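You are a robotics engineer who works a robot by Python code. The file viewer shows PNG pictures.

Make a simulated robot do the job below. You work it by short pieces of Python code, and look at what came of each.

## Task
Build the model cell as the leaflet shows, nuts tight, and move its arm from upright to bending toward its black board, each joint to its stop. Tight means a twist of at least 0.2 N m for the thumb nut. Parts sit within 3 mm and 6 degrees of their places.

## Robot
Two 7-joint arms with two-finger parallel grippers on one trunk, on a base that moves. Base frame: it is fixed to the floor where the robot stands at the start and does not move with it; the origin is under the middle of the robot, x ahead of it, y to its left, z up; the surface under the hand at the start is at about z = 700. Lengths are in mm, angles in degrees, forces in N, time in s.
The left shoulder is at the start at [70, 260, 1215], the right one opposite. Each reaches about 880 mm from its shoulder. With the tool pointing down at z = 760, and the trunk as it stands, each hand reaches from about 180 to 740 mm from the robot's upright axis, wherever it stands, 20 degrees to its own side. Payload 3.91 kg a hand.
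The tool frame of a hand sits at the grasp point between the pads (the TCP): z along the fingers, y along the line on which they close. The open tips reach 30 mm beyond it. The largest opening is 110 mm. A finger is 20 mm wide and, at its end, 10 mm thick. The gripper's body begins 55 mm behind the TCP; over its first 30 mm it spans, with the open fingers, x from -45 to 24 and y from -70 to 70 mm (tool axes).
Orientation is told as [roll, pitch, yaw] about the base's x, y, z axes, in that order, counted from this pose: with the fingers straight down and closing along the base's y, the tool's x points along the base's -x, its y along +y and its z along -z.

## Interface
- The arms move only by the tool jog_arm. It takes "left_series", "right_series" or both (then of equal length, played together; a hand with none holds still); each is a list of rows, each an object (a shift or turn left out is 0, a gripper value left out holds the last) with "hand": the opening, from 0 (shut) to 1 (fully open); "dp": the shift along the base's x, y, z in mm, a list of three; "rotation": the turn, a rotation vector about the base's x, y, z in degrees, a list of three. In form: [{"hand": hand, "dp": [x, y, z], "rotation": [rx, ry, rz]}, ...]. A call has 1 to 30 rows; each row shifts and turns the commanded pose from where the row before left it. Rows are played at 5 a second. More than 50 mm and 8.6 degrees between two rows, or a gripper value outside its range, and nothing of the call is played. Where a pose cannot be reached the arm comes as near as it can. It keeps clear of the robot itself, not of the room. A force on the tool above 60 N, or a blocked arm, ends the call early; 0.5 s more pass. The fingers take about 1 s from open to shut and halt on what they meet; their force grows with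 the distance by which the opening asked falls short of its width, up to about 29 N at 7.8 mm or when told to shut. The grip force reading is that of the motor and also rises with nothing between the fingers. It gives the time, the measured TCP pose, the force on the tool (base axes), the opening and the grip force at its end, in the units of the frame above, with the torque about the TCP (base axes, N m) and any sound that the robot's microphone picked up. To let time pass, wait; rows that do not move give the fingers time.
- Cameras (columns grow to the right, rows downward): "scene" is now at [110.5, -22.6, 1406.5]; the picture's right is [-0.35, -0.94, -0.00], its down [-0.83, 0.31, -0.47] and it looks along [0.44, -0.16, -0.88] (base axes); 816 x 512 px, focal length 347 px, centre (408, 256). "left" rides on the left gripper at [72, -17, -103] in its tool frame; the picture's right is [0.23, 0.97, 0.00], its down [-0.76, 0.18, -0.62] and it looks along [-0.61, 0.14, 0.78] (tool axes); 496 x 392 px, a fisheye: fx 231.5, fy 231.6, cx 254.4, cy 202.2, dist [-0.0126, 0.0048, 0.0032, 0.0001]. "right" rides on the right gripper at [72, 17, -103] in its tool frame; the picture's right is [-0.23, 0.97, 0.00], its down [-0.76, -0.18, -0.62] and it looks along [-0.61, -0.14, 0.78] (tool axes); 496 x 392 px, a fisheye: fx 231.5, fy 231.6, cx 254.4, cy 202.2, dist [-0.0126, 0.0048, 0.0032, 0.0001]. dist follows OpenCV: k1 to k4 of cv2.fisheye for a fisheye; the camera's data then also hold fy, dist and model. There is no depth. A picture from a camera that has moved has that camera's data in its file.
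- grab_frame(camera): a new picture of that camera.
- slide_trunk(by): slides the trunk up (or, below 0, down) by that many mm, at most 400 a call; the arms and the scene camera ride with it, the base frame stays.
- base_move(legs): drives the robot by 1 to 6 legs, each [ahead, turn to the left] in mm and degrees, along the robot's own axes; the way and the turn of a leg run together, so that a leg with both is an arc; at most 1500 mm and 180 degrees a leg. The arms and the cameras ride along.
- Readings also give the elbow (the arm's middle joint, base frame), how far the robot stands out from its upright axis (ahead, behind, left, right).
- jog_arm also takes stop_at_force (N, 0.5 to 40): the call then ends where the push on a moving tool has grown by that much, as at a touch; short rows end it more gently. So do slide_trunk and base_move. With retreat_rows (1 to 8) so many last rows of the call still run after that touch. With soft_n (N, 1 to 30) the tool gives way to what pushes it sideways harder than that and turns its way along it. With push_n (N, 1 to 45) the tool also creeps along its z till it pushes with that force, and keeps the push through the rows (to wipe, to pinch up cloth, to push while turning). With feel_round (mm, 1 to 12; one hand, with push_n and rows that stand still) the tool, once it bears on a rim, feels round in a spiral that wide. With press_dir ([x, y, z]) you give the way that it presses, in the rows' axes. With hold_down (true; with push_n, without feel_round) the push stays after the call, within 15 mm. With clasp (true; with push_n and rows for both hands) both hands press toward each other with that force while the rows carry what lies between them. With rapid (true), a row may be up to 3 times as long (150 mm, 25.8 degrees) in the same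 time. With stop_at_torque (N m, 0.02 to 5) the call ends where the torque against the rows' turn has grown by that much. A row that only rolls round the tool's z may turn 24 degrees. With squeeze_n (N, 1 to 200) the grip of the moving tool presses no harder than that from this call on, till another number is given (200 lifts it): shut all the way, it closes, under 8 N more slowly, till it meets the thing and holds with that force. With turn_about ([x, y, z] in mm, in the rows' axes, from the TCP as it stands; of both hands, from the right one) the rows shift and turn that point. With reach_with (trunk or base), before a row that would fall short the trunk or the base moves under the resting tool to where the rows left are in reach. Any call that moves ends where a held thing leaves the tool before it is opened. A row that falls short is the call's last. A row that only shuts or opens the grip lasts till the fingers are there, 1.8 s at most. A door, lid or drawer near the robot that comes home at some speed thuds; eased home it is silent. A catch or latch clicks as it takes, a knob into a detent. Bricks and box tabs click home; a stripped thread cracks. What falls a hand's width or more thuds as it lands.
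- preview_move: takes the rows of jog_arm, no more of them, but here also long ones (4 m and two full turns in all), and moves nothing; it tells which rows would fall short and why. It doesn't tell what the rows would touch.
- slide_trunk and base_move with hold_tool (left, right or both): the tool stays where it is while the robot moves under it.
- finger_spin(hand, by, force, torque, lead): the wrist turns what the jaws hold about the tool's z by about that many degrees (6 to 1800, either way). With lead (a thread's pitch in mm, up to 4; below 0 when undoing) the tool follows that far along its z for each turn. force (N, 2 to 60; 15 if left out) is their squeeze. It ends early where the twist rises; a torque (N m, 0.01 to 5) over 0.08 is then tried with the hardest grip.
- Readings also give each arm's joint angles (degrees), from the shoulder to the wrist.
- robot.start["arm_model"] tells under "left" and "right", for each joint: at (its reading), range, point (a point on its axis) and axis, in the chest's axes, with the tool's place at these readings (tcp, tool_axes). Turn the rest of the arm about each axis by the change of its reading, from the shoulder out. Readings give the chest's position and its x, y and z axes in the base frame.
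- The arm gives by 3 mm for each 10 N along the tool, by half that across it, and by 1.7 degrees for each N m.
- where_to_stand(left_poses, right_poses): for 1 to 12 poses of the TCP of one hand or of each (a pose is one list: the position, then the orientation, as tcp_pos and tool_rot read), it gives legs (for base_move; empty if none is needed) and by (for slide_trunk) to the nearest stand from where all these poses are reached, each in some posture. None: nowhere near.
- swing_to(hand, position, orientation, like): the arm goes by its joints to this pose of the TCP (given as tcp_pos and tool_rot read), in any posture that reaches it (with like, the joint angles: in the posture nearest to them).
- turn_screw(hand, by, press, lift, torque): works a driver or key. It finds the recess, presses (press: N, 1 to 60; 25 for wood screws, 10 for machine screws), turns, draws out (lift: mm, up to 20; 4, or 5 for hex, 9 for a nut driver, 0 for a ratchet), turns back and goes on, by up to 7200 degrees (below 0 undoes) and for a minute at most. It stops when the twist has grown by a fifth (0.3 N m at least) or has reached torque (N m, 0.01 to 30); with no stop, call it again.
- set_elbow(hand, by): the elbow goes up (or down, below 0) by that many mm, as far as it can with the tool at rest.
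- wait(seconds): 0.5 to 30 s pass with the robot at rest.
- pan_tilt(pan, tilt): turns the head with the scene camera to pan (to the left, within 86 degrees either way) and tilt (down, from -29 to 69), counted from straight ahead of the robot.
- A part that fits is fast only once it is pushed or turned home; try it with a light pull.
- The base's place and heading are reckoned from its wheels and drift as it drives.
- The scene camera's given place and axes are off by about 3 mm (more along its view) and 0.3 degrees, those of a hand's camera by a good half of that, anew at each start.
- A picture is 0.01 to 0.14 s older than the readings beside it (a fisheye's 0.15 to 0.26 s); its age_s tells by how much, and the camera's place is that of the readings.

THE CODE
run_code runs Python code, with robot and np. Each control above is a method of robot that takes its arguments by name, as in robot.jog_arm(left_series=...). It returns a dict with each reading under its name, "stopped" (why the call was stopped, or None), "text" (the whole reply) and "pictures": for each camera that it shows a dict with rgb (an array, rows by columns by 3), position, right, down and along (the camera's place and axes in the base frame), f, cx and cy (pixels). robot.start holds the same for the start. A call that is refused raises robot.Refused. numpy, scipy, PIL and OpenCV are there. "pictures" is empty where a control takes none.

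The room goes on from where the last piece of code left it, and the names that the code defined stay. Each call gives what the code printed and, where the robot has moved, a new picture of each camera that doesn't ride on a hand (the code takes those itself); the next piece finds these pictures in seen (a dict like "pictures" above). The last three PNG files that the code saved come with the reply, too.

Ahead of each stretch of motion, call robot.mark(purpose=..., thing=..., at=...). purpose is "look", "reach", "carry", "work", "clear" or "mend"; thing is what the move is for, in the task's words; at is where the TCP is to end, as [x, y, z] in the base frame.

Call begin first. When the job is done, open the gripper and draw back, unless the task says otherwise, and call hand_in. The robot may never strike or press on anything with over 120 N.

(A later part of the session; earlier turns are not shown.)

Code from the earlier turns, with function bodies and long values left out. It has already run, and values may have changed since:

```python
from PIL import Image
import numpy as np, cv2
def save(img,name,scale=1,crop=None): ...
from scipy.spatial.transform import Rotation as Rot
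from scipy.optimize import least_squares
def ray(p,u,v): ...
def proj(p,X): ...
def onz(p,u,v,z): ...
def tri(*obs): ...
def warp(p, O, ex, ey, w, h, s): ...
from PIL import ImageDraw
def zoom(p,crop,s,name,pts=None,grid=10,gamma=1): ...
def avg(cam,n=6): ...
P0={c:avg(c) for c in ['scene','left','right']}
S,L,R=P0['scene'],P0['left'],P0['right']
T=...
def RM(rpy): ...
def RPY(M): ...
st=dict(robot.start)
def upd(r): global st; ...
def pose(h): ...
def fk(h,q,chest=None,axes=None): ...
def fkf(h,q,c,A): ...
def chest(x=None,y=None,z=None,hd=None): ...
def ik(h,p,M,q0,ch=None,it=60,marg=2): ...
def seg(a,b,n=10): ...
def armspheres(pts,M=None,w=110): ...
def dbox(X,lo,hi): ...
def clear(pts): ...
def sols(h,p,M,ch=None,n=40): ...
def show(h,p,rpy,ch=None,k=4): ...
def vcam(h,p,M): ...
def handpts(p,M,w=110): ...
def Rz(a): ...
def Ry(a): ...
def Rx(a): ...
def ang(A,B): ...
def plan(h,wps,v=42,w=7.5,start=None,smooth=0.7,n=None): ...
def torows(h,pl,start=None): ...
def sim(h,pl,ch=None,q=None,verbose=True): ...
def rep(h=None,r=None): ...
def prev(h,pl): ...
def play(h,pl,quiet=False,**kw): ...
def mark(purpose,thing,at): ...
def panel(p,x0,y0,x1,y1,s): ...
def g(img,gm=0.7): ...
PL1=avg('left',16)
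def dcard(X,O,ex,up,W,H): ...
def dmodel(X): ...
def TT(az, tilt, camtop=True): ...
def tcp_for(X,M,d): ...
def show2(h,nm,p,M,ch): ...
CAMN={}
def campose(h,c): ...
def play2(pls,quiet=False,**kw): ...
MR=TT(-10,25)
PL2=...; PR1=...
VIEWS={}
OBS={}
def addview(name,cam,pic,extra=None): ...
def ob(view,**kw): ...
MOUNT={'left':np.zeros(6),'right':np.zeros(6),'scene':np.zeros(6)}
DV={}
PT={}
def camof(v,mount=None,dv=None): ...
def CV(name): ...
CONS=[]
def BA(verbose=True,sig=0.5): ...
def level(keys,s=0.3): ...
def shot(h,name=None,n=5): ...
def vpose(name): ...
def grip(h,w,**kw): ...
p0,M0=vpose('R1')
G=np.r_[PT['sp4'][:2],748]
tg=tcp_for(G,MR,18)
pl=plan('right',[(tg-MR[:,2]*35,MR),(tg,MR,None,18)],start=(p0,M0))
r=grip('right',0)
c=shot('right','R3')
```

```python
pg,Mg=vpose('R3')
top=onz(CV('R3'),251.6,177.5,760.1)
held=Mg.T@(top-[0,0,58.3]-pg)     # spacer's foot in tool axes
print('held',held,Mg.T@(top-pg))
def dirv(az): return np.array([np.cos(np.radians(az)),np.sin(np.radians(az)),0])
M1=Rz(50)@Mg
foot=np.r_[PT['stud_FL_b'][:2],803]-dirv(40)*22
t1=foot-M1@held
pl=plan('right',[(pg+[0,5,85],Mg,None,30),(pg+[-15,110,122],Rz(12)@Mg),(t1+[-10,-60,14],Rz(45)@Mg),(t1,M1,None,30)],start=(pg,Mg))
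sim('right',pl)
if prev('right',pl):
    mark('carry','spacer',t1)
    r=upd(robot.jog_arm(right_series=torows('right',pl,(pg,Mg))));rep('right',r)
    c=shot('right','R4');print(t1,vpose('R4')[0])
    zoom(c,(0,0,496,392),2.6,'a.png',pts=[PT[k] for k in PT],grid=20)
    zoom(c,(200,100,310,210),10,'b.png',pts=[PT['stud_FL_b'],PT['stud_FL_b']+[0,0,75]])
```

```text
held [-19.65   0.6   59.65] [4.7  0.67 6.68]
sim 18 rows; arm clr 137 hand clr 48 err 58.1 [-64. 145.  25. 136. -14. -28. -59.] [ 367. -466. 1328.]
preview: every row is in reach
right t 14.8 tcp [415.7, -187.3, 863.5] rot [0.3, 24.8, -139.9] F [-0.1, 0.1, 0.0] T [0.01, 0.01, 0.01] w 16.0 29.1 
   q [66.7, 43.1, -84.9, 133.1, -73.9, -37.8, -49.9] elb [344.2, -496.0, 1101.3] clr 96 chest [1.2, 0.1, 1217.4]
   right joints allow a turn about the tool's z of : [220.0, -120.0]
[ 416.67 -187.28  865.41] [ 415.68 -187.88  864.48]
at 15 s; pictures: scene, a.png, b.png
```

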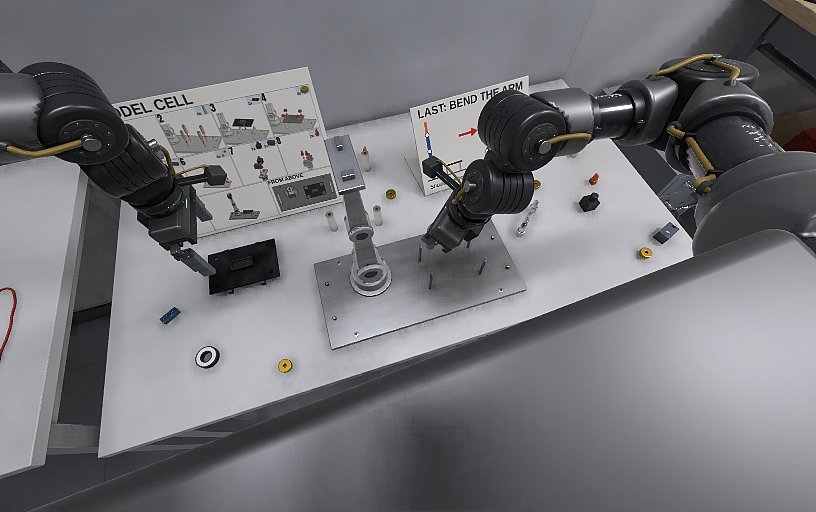

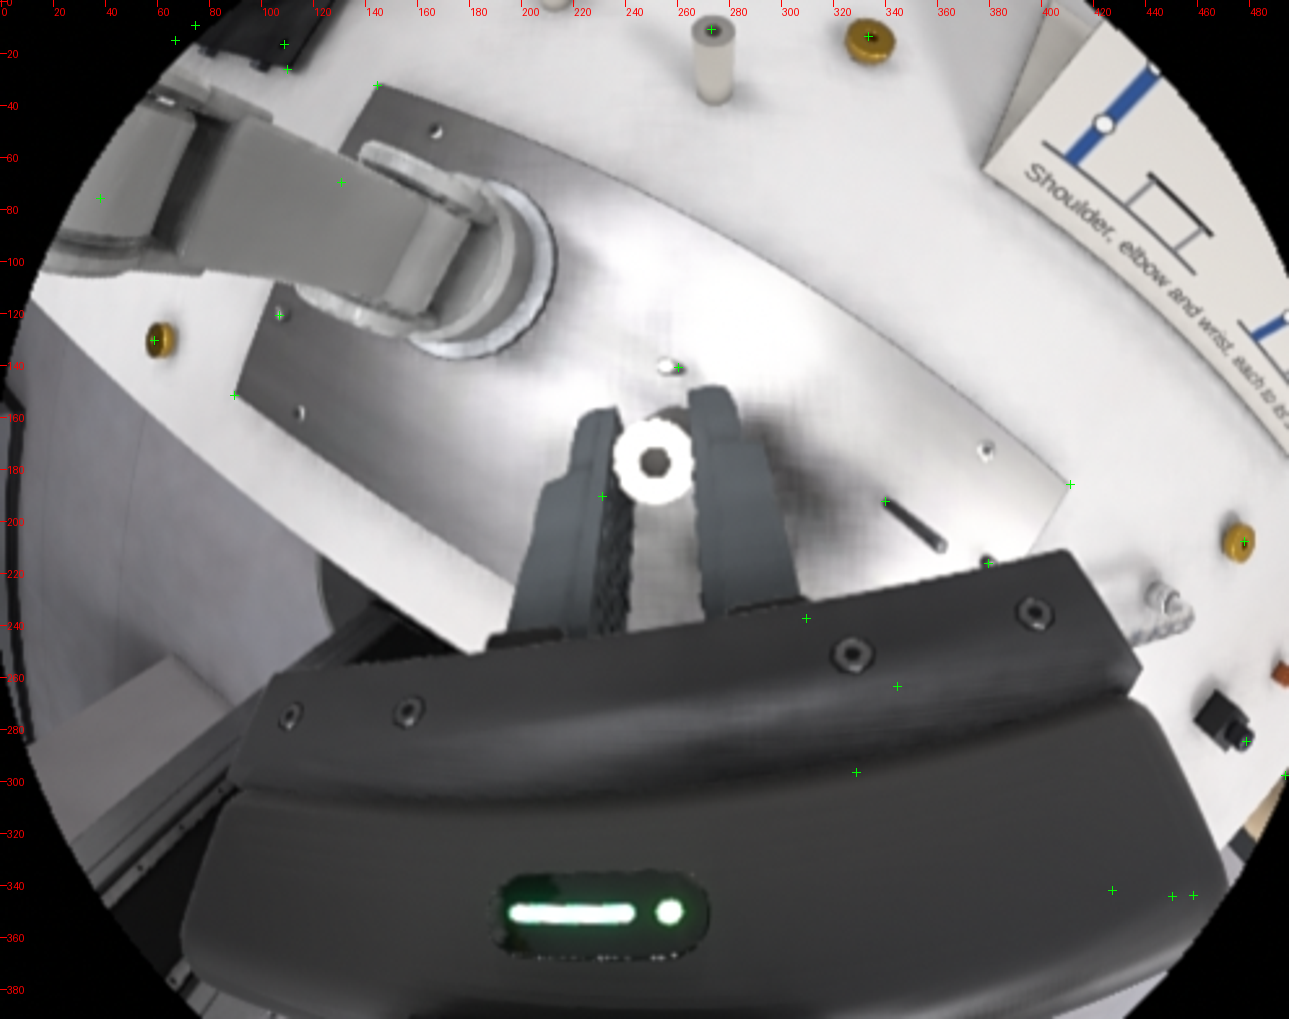

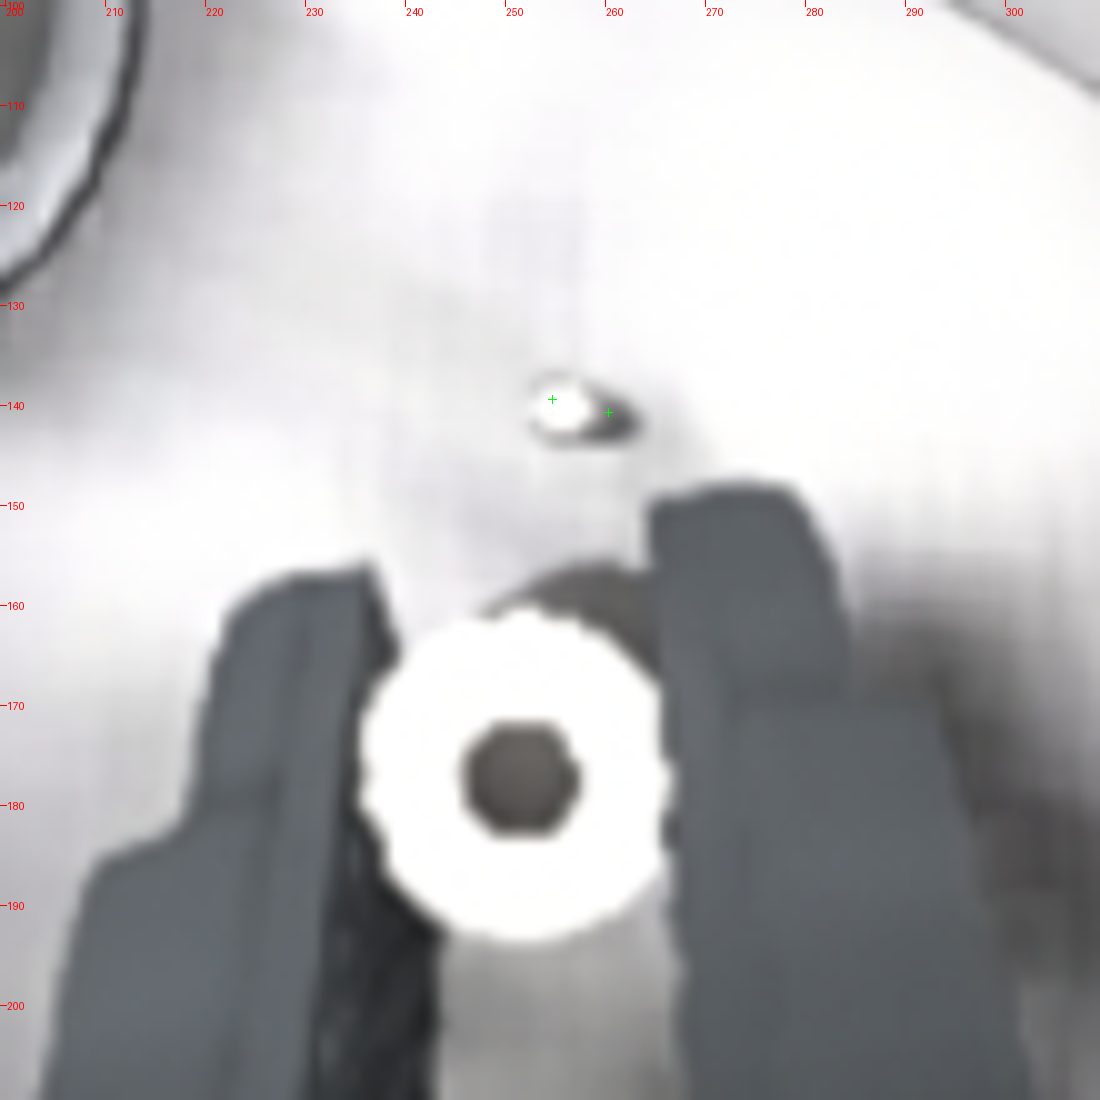

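```python
def tiles(c,items,name,half=12,s=12,cols=4,gamma=1):
    """items: list of (label, 3D point or pixel)"""
    W=2*half*s;rows=int(np.ceil(len(items)/cols));out=Image.new('RGB',(W*min(cols,len(items)),W*rows))
    for i,(lab,X) in enumerate(items):
        uv=proj(c,X) if len(X)==3 else np.array(X)
        u,v=int(round(uv[0])),int(round(uv[1]))
        im=zoom(c,(u-half,v-half,u+half,v+half),s,None,pts=[X] if len(X)==3 else None,grid=5,gamma=gamma)
        ImageDraw.Draw(im).text((20,W-14),'%s (%.1f,%.1f)'%(lab,uv[0],uv[1]),fill=(0,0,255))
        out.paste(im,((i%cols)*W,(i//cols)*W))
    out.save(name)
c=CV('R4')
tiles(c,[(k,PT[k]) for k in['plateFL','plateNL','plateFR','stud_FR_b','pinLN','nut1','nut2','sp2','nut3']]+[('FRtip',PT['stud_FR_b']+[0,0,75]),('scrFL',(167,50)),('scrFR',(379,173))],'a.png')
```

```text
at 15 s; pictures: a.png
```

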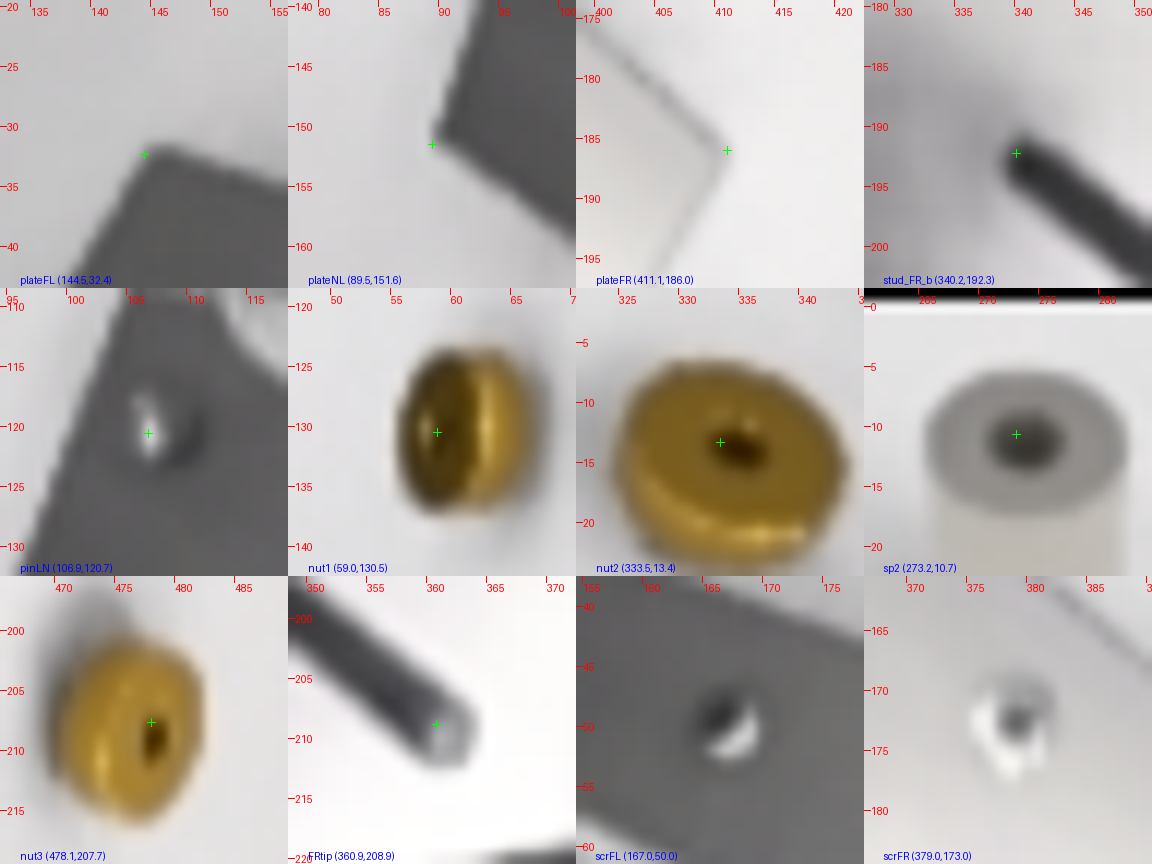

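```python
ob('R4',plateFL=(145.2,31.6),plateNL=(89.7,151.2),plateFR=(411.2,186.0),stud_FR_b=(340.9,192.8),nut1=(59.1,130.4),nut2=(334.8,13.7),sp2=(274.0,11.3),nut3=(478.0,208.7),stud_FL_b=(261.2,141.6),stud_FR_t=(361.8,209.8),stud_FL_t=(255.7,140.3))
ob('S',stud_FR_t=(471.2,225.6),stud_FL_t=(420.2,243.3));ob('R',stud_FR_t=(357.3,117.3),stud_FL_t=(407.3,115));ob('R1',stud_FR_t=(37.5,263.7))
def vert(a,b,s=0.3): return lambda D:(D[a][:2]-D[b][:2])/s
CONS+=[vert('stud_FR_t','stud_FR_b'),vert('stud_FL_t','stud_FL_b'),level(['stud_FR_t','stud_FL_t'])]
BA()
for k in PT:
    if k.startswith('stud') or k.startswith('sp'):print(k,PT[k].round(1))
# the spacer in the grip, with the refined mount
def intool(view,uv,z):
    p,M=vpose(view);return M.T@(onz(CV(view),*uv,z)-p)
DV['R3']=DV['R2']
pg,Mg=vpose('R3');topT=intool('R3',(251.6,177.5),PT['sp4'][2]);held=topT-Mg.T@[0,0,58.3]
print(topT,held)
p,M=vpose('R4');print('foot now',p+M@held,'top',p+M@topT,'stud',onz(CV('R4'),255.7,140.3,PT['stud_FL_t'][2]))
zoom(CV('R4'),(225,130,285,200),14,'a.png',pts=[p+M@held+9*dirv(a) for a in range(0,360,20)]+[p+M@topT+9*dirv(a) for a in range(0,360,20)])
```

```text
mount {'left': array([ 2.57, -0.24, -2.01,  0.13,  0.  , -0.03]), 'right': array([-0.3 ,  0.29,  1.19, -0.03,  0.02,  0.32]), 'scene': array([ 0.24, -2.21,  1.91, -0.1 , -0.05,  0.03])}
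S [ 0.18 -0.09 -0.05  0.01  0.01 -0.  ] rms 0.46 [('stud_FR_t', [1.1, 3.3])]
L [-0.25 -0.18  0.76 -0.01  0.   -0.  ] rms 0.23 []
R [ 0.14  0.24  0.37 -0.12 -0.02  0.15] rms 0.29 []
L1 [-0.47  0.07 -0.15 -0.01  0.02  0.03] rms 0.11 []
L2 [ 0.19 -0.11 -0.3   0.   -0.02 -0.02] rms 0.16 []
R1 [-0.19 -0.1  -0.54 -0.05  0.01 -0.33] rms 0.41 []
R2 [ 0.5   0.   -0.05  0.   -0.    0.  ] rms 0.08 []
R4 [-0.11  0.17 -0.03  0.   -0.    0.08] rms 0.14 []
stud_NR_b [ 362.9 -282.4  711.6]
stud_FR_b [ 432.7 -285.5  711.7]
stud_NL_b [ 369.  -166.2  711.6]
stud_FL_b [ 438.8 -169.8  711.6]
sp1 [597.  -11.4 760.5]
sp2 [ 574.7 -117.1  760.6]
sp3 [ 746.8 -140.6  760.5]
sp4 [ 439.  -682.9  760.5]
stud_FR_t [ 432.6 -285.6  786.8]
stud_FL_t [ 438.8 -169.8  786.6]
[5.16 0.38 6.39] [-19.19   0.31  59.36]
foot now [ 421.58 -183.38  802.51] top [ 421.46 -183.27  860.81] stud [ 438.88 -169.6   786.62]
at 15 s; pictures: a.png
```

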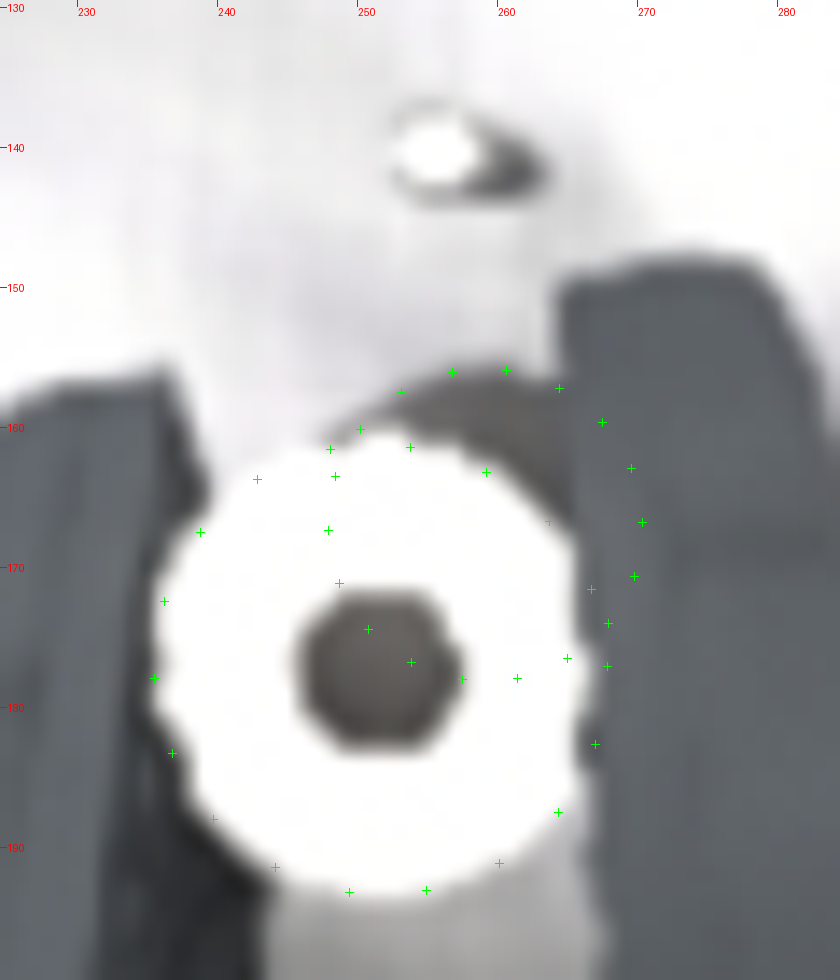

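```python
def jog(h,dps,rots=None,hand=None,quiet=False,**kw):
    rows=[{'dp':[float(x) for x in d]} for d in dps]
    if rots is not None:
        for r_,q in zip(rows,rots):r_['rotation']=[float(x) for x in q]
    if hand is not None:
        for r_,q in zip(rows,hand):
            if q is not None:r_['hand']=q/110.
    r=upd(robot.jog_arm(**{h+'_series':rows},**kw))
    if not quiet:rep(h,r)
    return r
d=np.r_[PT['stud_FL_t'][:2]+[0.04,0.1],792]-(p+M@held)
mark('carry','spacer',p+d+[0,0,-80])
jog('right',[d*0.6,d*0.4])
c=shot('right','R5');p5,M5=vpose('R5');print('foot',p5+M5@held)
tiles(c,[(k,PT[k]) for k in['plateFL','plateNL','plateFR','stud_FR_b','stud_FR_t','nut1','nut2','sp2']],'a.png')
```

```text
right t 15.7 tcp [433.9, -175.2, 855.0] rot [0.2, 24.8, -139.9] F [0.0, 0.1, 0.3] T [-0.01, 0.0, -0.02] w 16.0 29.1 
   q [68.9, 40.6, -88.6, 128.4, -69.6, -37.4, -52.6] elb [357.9, -483.0, 1103.9] clr 79 chest [-0.9, 0.3, 1215.1]
   right joints allow a turn about the tool's z of : [220.0, -120.0]
foot [ 439.41 -170.54  792.54]
at 16 s; pictures: scene, a.png
```

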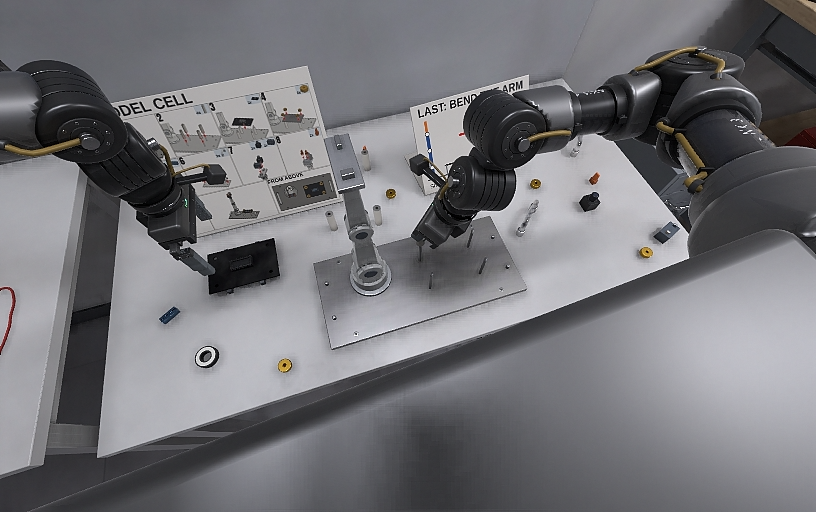

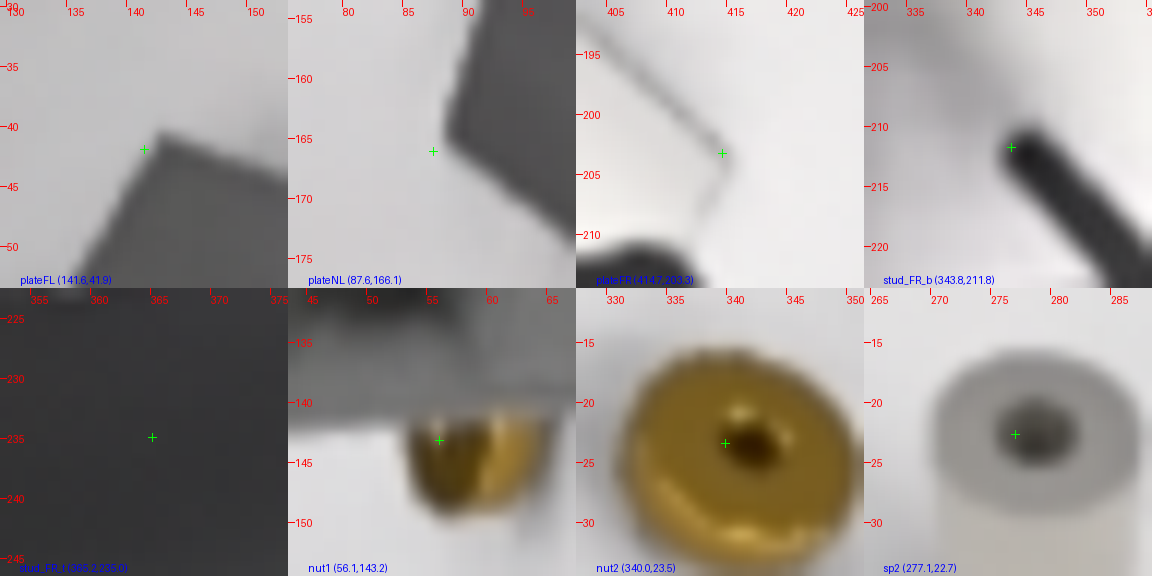

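```python
def fix(view,sig=0.4,**obs):
    ob(view,**obs);v=VIEWS[view];ks=[k for k in obs if k in PT]
    X=np.array([PT[k] for k in ks]);uv=np.array([obs[k] for k in ks])
    f=lambda d:np.r_[((proj(camof(v,None,d),X)-uv)/sig).ravel(),d/np.array(v.get('sig',[1]*3+[.12]*3))]
    s=least_squares(f,np.zeros(6));DV[view]=s.x
    print('fix',view,s.x,'res',(s.fun[:-6]*sig).round(1))
    return vpose(view)
p5,M5=fix('R5',plateFL=(142.8,40.4),plateNL=(88.5,165.4),plateFR=(415.5,203.3),stud_FR_b=(345.1,212.3),nut2=(341.8,23.5),sp2=(278.8,22.5))
e=PT['stud_FL_t']-(p5+M5@held);print('to go',e)
if np.hypot(*e[:2])<0.8:
    r=jog('right',[[0,0,-4]]*3+[[0,0,-5]]*13+[[0,0,-2]]*4,stop_at_force=4)
    p_,M_=pose('right');print('foot',p_+M_@held)
```

```text
fix R5 [-0.86  1.1  -0.27  0.04  0.07  0.15] res [-0.1  0.7 -0.3  0.   0.2  0.2 -0.2 -0.5 -0.2 -0.   0.2 -0.1]
to go [ 0.31 -0.41 -5.65]
right t 16.8 tcp [433.5, -173.0, 850.2] rot [0.3, 24.7, -140.0] F [-1.0, -0.1, -0.1] T [-0.06, 0.02, 0.01] w 16.0 29.0 
   q [68.1, 40.7, -88.6, 127.8, -69.1, -37.8, -53.6] elb [356.3, -482.9, 1103.9] clr 79 chest [-1.0, 0.4, 1215.1]
STOPPED stopped in row 3 (right hand): the force on the tool changed by as much as was asked; the commanded pose now lies on the row's line, as far along as the tool got
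   right joints allow a turn about the tool's z of : [220.0, -110.0]
   stopped in row 3 (right hand) : the force on the tool changed by as much as was asked; the commanded pose now lies on the row's line, as far along as the tool got
foot [ 439.55 -168.73  788.25]
at 17 s; pictures: scene
```

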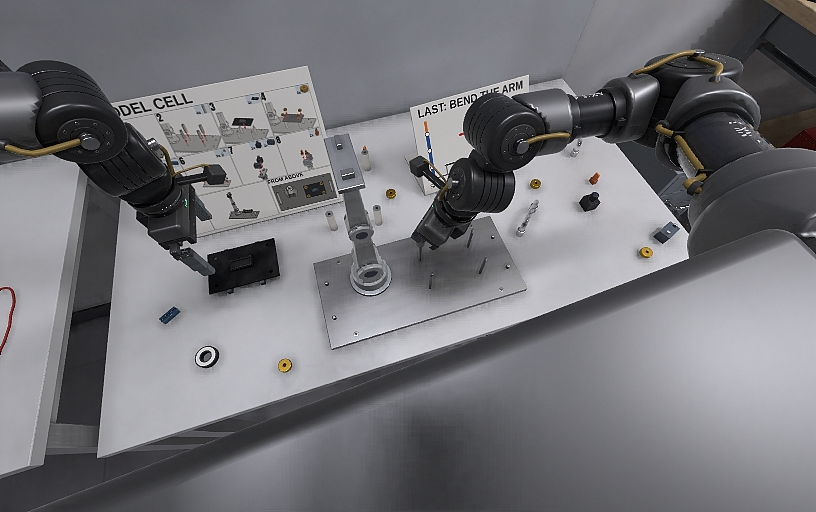

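```python
c=shot('right','R6');p6,M6=vpose('R6');print('foot',p6+M6@held)
tiles(c,[(k,PT[k]) for k in['plateFL','plateNL','plateFR','stud_FR_b','nut2','sp2']]+[('top',p6+M6@topT),('foot',p6+M6@held)],'a.png')
sc=avg('scene');addview('S6','scene',sc)
zoom(CV('S6'),(400,215,450,270),18,'b.png',pts=[PT['stud_FL_t'],PT['stud_FL_b']],gamma=0.7)
```

```text
foot [ 439.1  -169.29  788.2 ]
at 17 s; pictures: a.png, b.png
```

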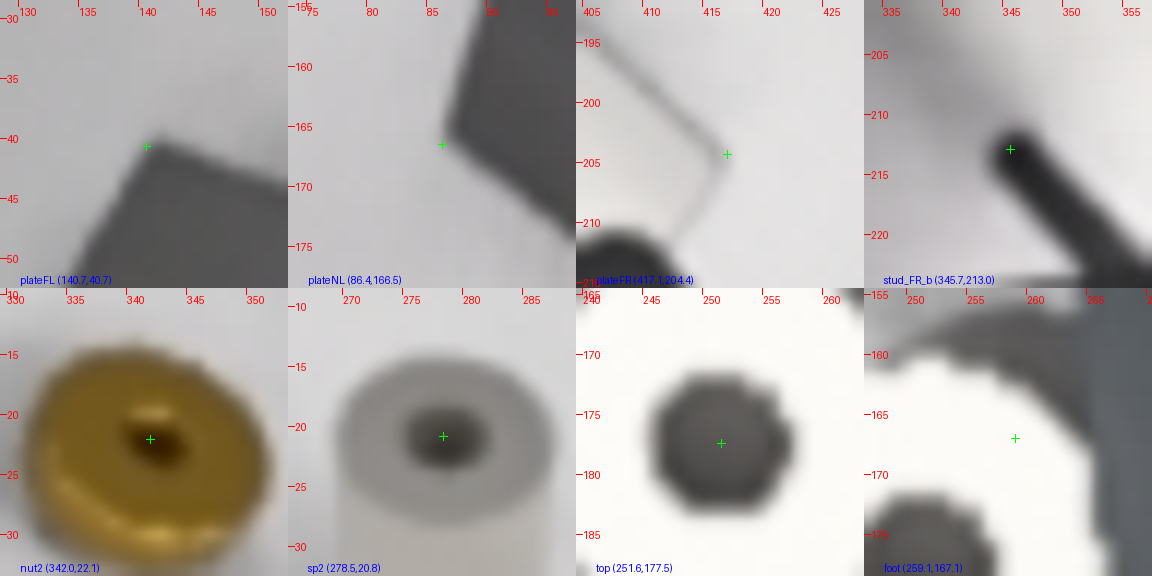

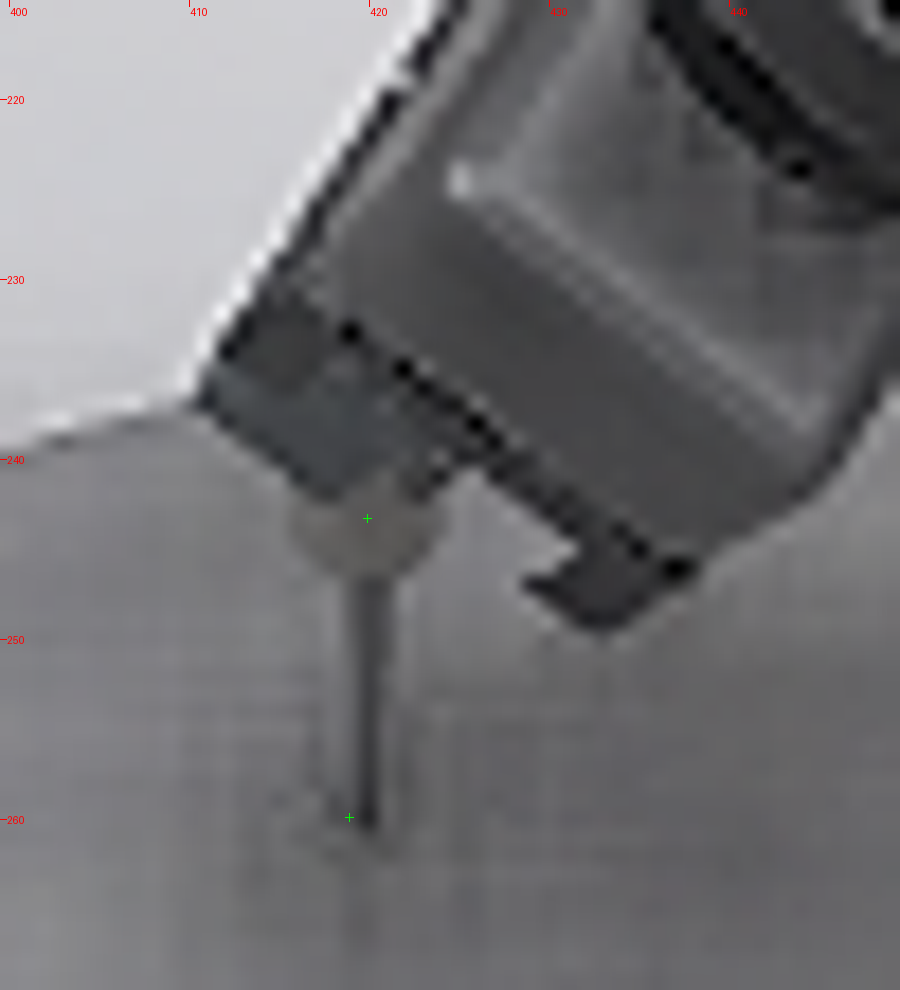

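```python
mark('work','spacer',p6+[0,0,-76])
r=upd(robot.jog_arm(right_series=[{}]*3,push_n=6,feel_round=2,press_dir=[0,0,-1]));rep('right',r)
p_,M_=pose('right');print('foot',p_+M_@held)
```

```text
right t 27.6 tcp [432.8, -175.0, 775.1] rot [0.5, 25.5, -139.5] F [-0.8, -0.2, 0.4] T [-0.08, 0.04, 0.0] w 16.0 29.6 
   q [55.6, 42.1, -88.1, 118.5, -53.3, -43.6, -74.9] elb [317.8, -492.8, 1046.2] clr 81 chest [-0.9, 0.5, 1215.0]
STOPPED stopped in row 3 (right hand): it sank and bears again, or is held from two sides; the commanded pose is now the measured one
   left_mean force : [-0.05, -0.02, -0.09]
   right_mean force : [-0.1, -0.17, 1.26]
   right joints allow a turn about the tool's z of : [250.0, -100.0]
   the right tool went since the first touch : [-1.1, -0.2, -64.0]
   stopped in row 3 (right hand) : it sank and bears again, or is held from two sides; the commanded pose is now the measured one
foot [ 439.6  -170.28  713.26]
at 28 s; pictures: scene
```

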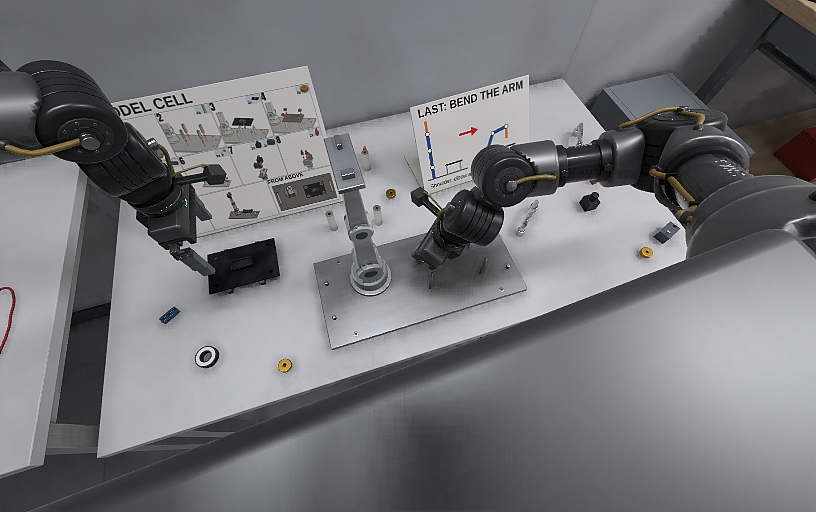

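```python
def toolray(h,u,v):
    c=camof(dict(cam=h,pic=P0[h],p=np.zeros(3),M=np.eye(3)));return c
ct=toolray('right',0,0)
print('body corners',[onz(ct,*uv,-55).round() for uv in[(104,259),(409.5,211)]],[onz(ct,*uv,-110).round() for uv in[(70,360),(472,345)]])
print('tips',[onz(ct,*uv,30).round(1) for uv in[(236.5,156),(264.5,149.5),(281.5,146),(219.5,159.5)]])
def est(h):
    c=robot.grab_frame(camera=h)['pictures'][h];p,M=campose(h,c);p2,M2=pose(h)
    return (p+p2)/2,Rot.from_matrix(np.array([M,M2])).mean().as_matrix()
def run(h,wps,start=None,check=True,**kw):
    s=est(h) if start is None else start
    pk={k:kw.pop(k) for k in('v','w','smooth','n') if k in kw}
    pl=plan(h,wps,start=s,**pk);rows=torows(h,pl,s)
    if check:
        sim(h,pl)
        idx=np.unique(np.linspace(0,len(pl)-1,min(30,len(pl))).round().astype(int))
        t=robot.preview_move(**{h+'_series':torows(h,[pl[i] for i in idx],s)})['text']
        if t!='every row is in reach':print('NOT RUN:',t);return None
    for part in np.array_split(np.arange(len(rows)),int(np.ceil(len(rows)/30))):
        r=upd(robot.jog_arm(**{h+'_series':[rows[i] for i in part]},**kw))
        if r['stopped']:break
    rep(h,r);return r
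p,M=est('right')
mark('clear','spacer',p+[0,0,60])
grip('right',36)
M2=TT(60,25);tg=tcp_for(np.r_[PT['sp2'][:2],748],M2,18)
mark('reach','spacer',tg)
r=run('right',[(p+[0,-3,55],M,None,25),(tg-M2[:,2]*60+[-10,-5,10],M2),(tg-M2[:,2]*30,M2),(tg,M2,None,18)],start=(p,M))
if r:
    c=shot('right','R7');print(tg,vpose('R7')[0])
    zoom(c,(100,0,420,240),4,'a.png',pts=[PT[k] for k in PT])
    zoom(seen['scene'] if False else avg('scene'),(390,210,510,300),9,'b.png')
```

```text
body corners [array([ 21., -57., -55.]), array([ 20.,  56., -55.])] [array([ 192.,  187., -110.]), array([ 333., -171., -110.])]
tips [array([ 8.8, -8.8, 30. ]), array([ 9.1,  9.5, 30. ]), array([ 9.1, 20.4, 30. ]), array([  9.1, -20.1,  30. ])]
right t 28.3 tcp [432.9, -175.1, 775.0] rot [0.5, 25.5, -139.6] F [-0.3, -0.2, 0.1] T [-0.03, -0.01, 0.01] w 35.8 0.0 
   q [55.6, 42.1, -88.1, 118.4, -53.3, -43.5, -74.9] elb [317.8, -492.8, 1046.2] clr 81 chest [-0.9, 0.5, 1215.1]
   left_mean force : [-0.1, -0.12, 0.12]
   right_mean force : [0.36, -0.03, 0.14]
   right joints allow a turn about the tool's z of : [250.0, -100.0]
sim 10 rows; arm clr 72 hand clr 17 err 0.1 [  64.   28.  -87.   83.  -51.  -16. -107.] [ 383. -407. 1061.]
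right t 30.7 tcp [572.7, -123.6, 763.0] rot [-0.2, 25.1, -120.1] F [0.6, 0.1, -0.1] T [-0.02, 0.01, 0.02] w 35.8 0.0 
   q [63.1, 27.6, -86.3, 82.5, -51.4, -16.5, -107.0] elb [380.2, -407.0, 1057.1] clr 71 chest [-0.8, 0.7, 1215.1]
   right joints allow a turn about the tool's z of : [310.0, -90.0]
[ 570.86 -123.72  764.31] [ 571.74 -124.15  763.73]
at 31 s; pictures: scene, a.png, b.png
```

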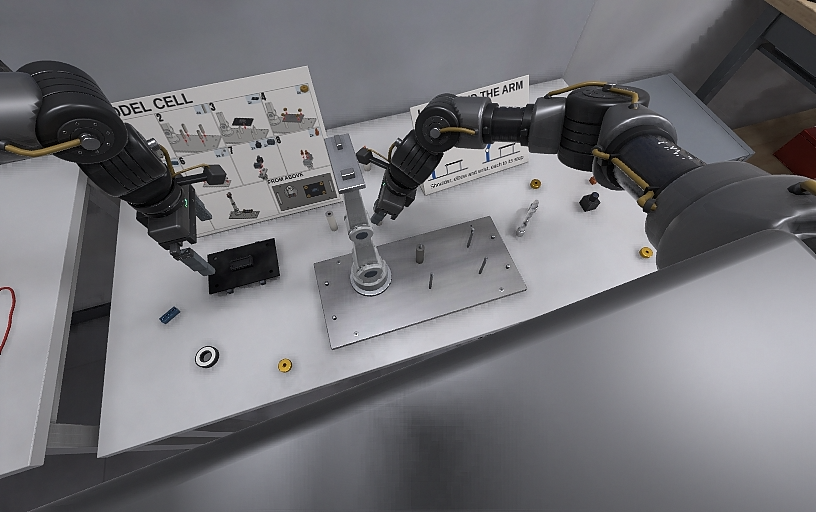

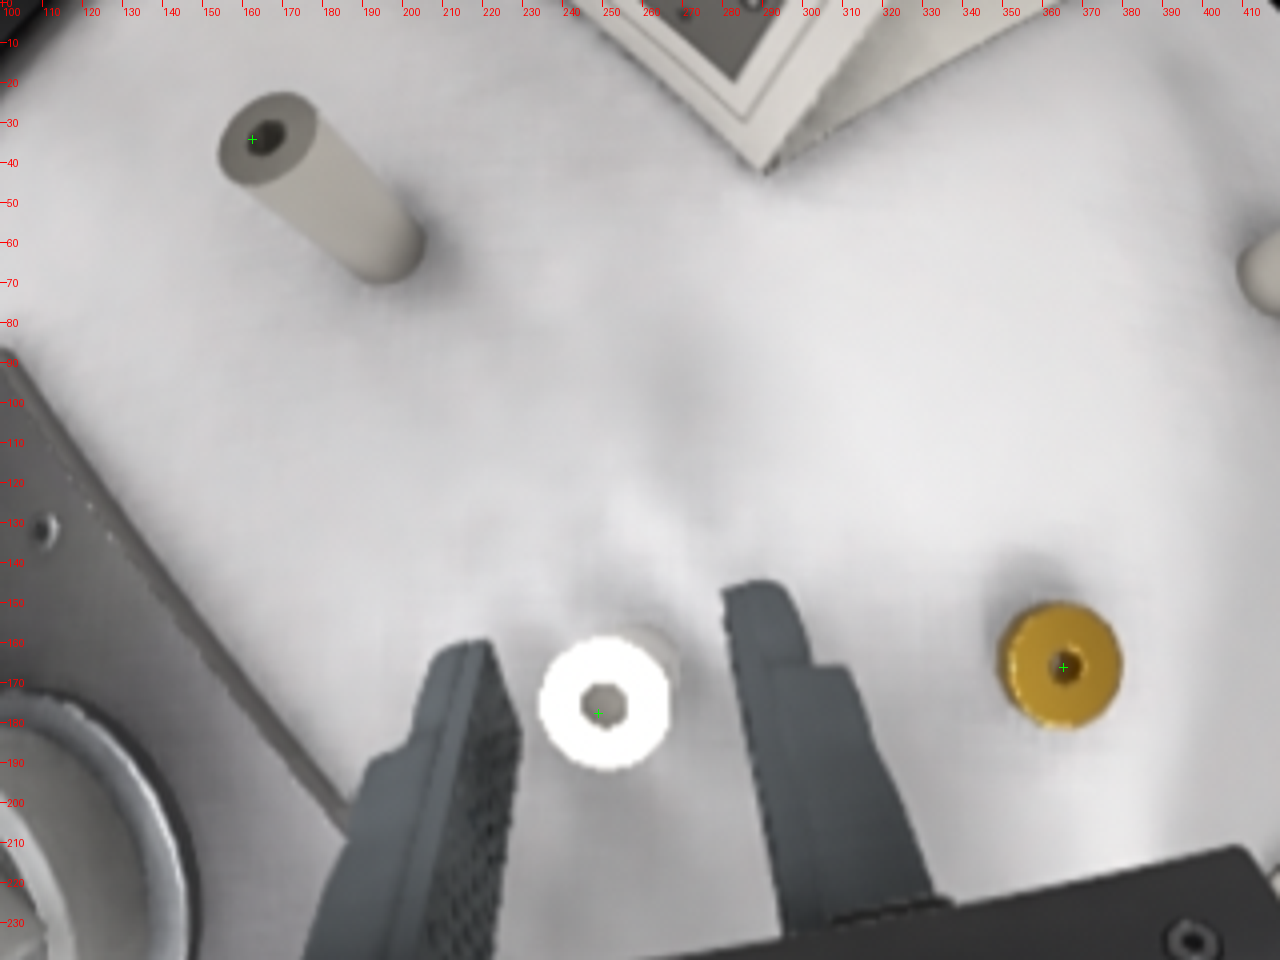

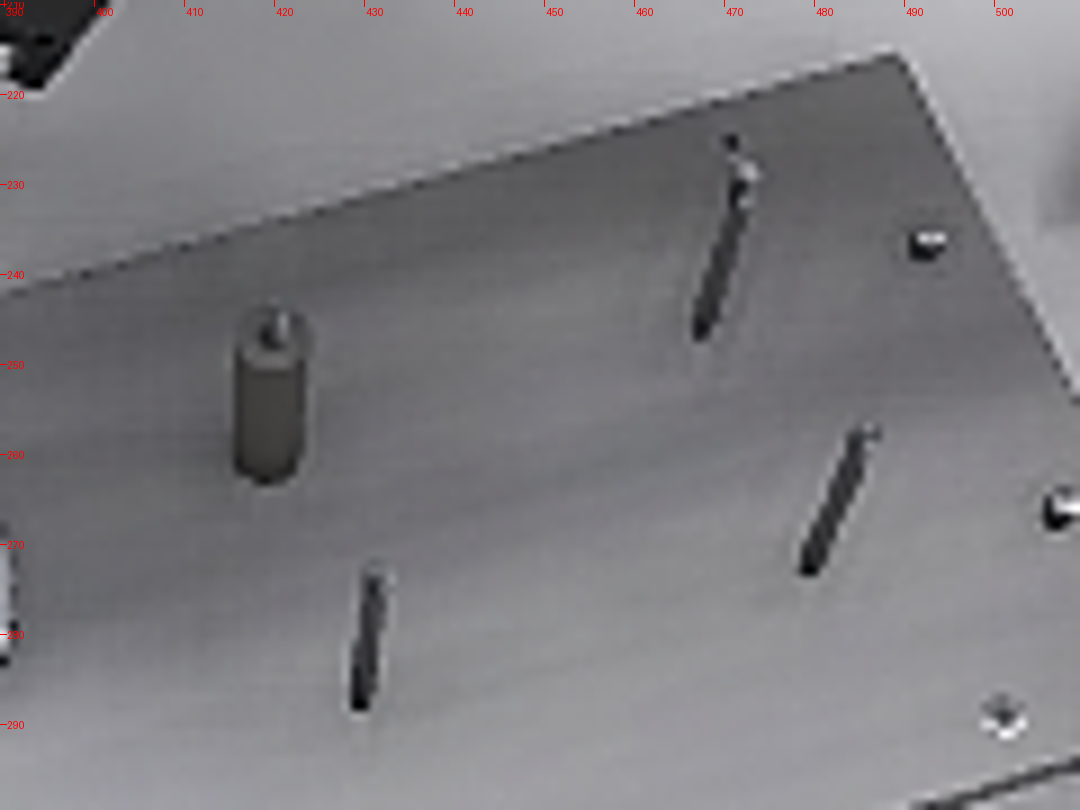

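```python
from scipy import ndimage as ndi
ob('S',stud_FR_t=(472.2,228.8))
ob('R7',sp2=(250.5,175.5),sp1=(165.9,34.1),nut2=(365.8,166.2))
BA(False);print(DV['R7'],PT['sp1'],PT['sp2'],PT['stud_FR_t'])
def bore(c,uv0,rad=8):
    gI=c['rgb'].astype(float).mean(2);uv=np.array(uv0,float)
    for i in range(4):
        V,U=np.mgrid[:gI.shape[0],:gI.shape[1]];rr=np.hypot(U-uv[0],V-uv[1]);m=rr<rad
        hi=np.median(gI[(rr>rad)&(rr<rad+3)]);lo=np.percentile(gI[m],20)
        w=np.clip((hi-gI)/(hi-lo),0,1);w=np.clip((w-0.15)/0.6,0,1)*m
        uv=np.array([(w*U).sum(),(w*V).sum()])/w.sum()
    return uv
print('check',bore(CV('R3'),(251,177)),bore(CV('R7'),(251,177)))
grip('right',0)
c=shot('right','R8');DV['R8']=DV['R7'];uv=bore(c,(251,176));pg,Mg=vpose('R8')
topT=intool('R8',uv,PT['sp2'][2]);held=topT-Mg.T@[0,0,58.3];print(uv,topT,held)
M1=Mg
t1=np.r_[PT['stud_FR_t'][:2],800]-dirv(60)*20-M1@held
mark('carry','spacer',t1)
r=run('right',[(pg+[-3,-12,80],Mg,None,30),(pg+[-50,-70,112],Mg),(t1+[15,20,12],M1),(t1,M1,None,25)],start=(pg,Mg))
c=shot('right','R9');p,M=vpose('R9');print(t1,p,bore(c,uv))
zoom(c,(0,0,496,392),2.2,'a.png',pts=[PT[k] for k in PT],grid=20)
tiles(c,[(k,PT[k]) for k in['plateFL','plateNL','plateFR','stud_FR_b','stud_FR_t','stud_FL_t','stud_NL_b','nut2']]+[('NLt',PT['stud_NL_b']+[0,0,75]),('foot',p+M@held),('sp3',PT['sp3']),('pinRF',PT['pinRF'])],'b.png')
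```

```text
[-0.15 -0.14  0.51  0.01 -0.01  0.01] [598.02 -11.75 759.27] [ 575.49 -116.85  759.31] [ 432.56 -285.82  786.41]
check [251.52 177.71] [250.57 175.92]
right t 31.5 tcp [572.8, -123.8, 762.8] rot [-0.2, 25.1, -120.1] F [-1.1, -0.1, -0.2] T [-0.02, -0.02, -0.01] w 16.3 28.6 
   q [63.1, 27.6, -86.3, 82.4, -51.3, -16.5, -107.1] elb [380.2, -407.0, 1057.1] clr 71 chest [-0.8, 0.5, 1215.1]
   left_mean force : [0.11, 0.07, 0.05]
   right_mean force : [0.05, -0.01, -0.16]
   right joints allow a turn about the tool's z of : [310.0, -90.0]
[250.69 175.64] [ 5.6  -0.25  7.83] [-19.04  -0.16  60.66]
sim 11 rows; arm clr 74 hand clr 38 err 0.0 [  63.   67.  -81.  124.  -57.  -14. -102.] [ 227. -596. 1140.]
right t 34.1 tcp [418.5, -309.7, 861.8] rot [-0.2, 25.1, -120.1] F [-0.5, -0.1, -0.6] T [0.01, -0.01, 0.01] w 16.3 29.1 
   q [62.8, 67.0, -81.3, 124.3, -56.2, -14.0, -101.9] elb [225.7, -595.8, 1142.5] clr 225 chest [1.1, 0.4, 1218.2]
   right joints allow a turn about the tool's z of : [270.0, -70.0]
[ 418.58 -310.53  863.03] [ 418.04 -309.97  862.68] [250.79 175.55]
at 34 s; pictures: scene, a.png, b.png
```

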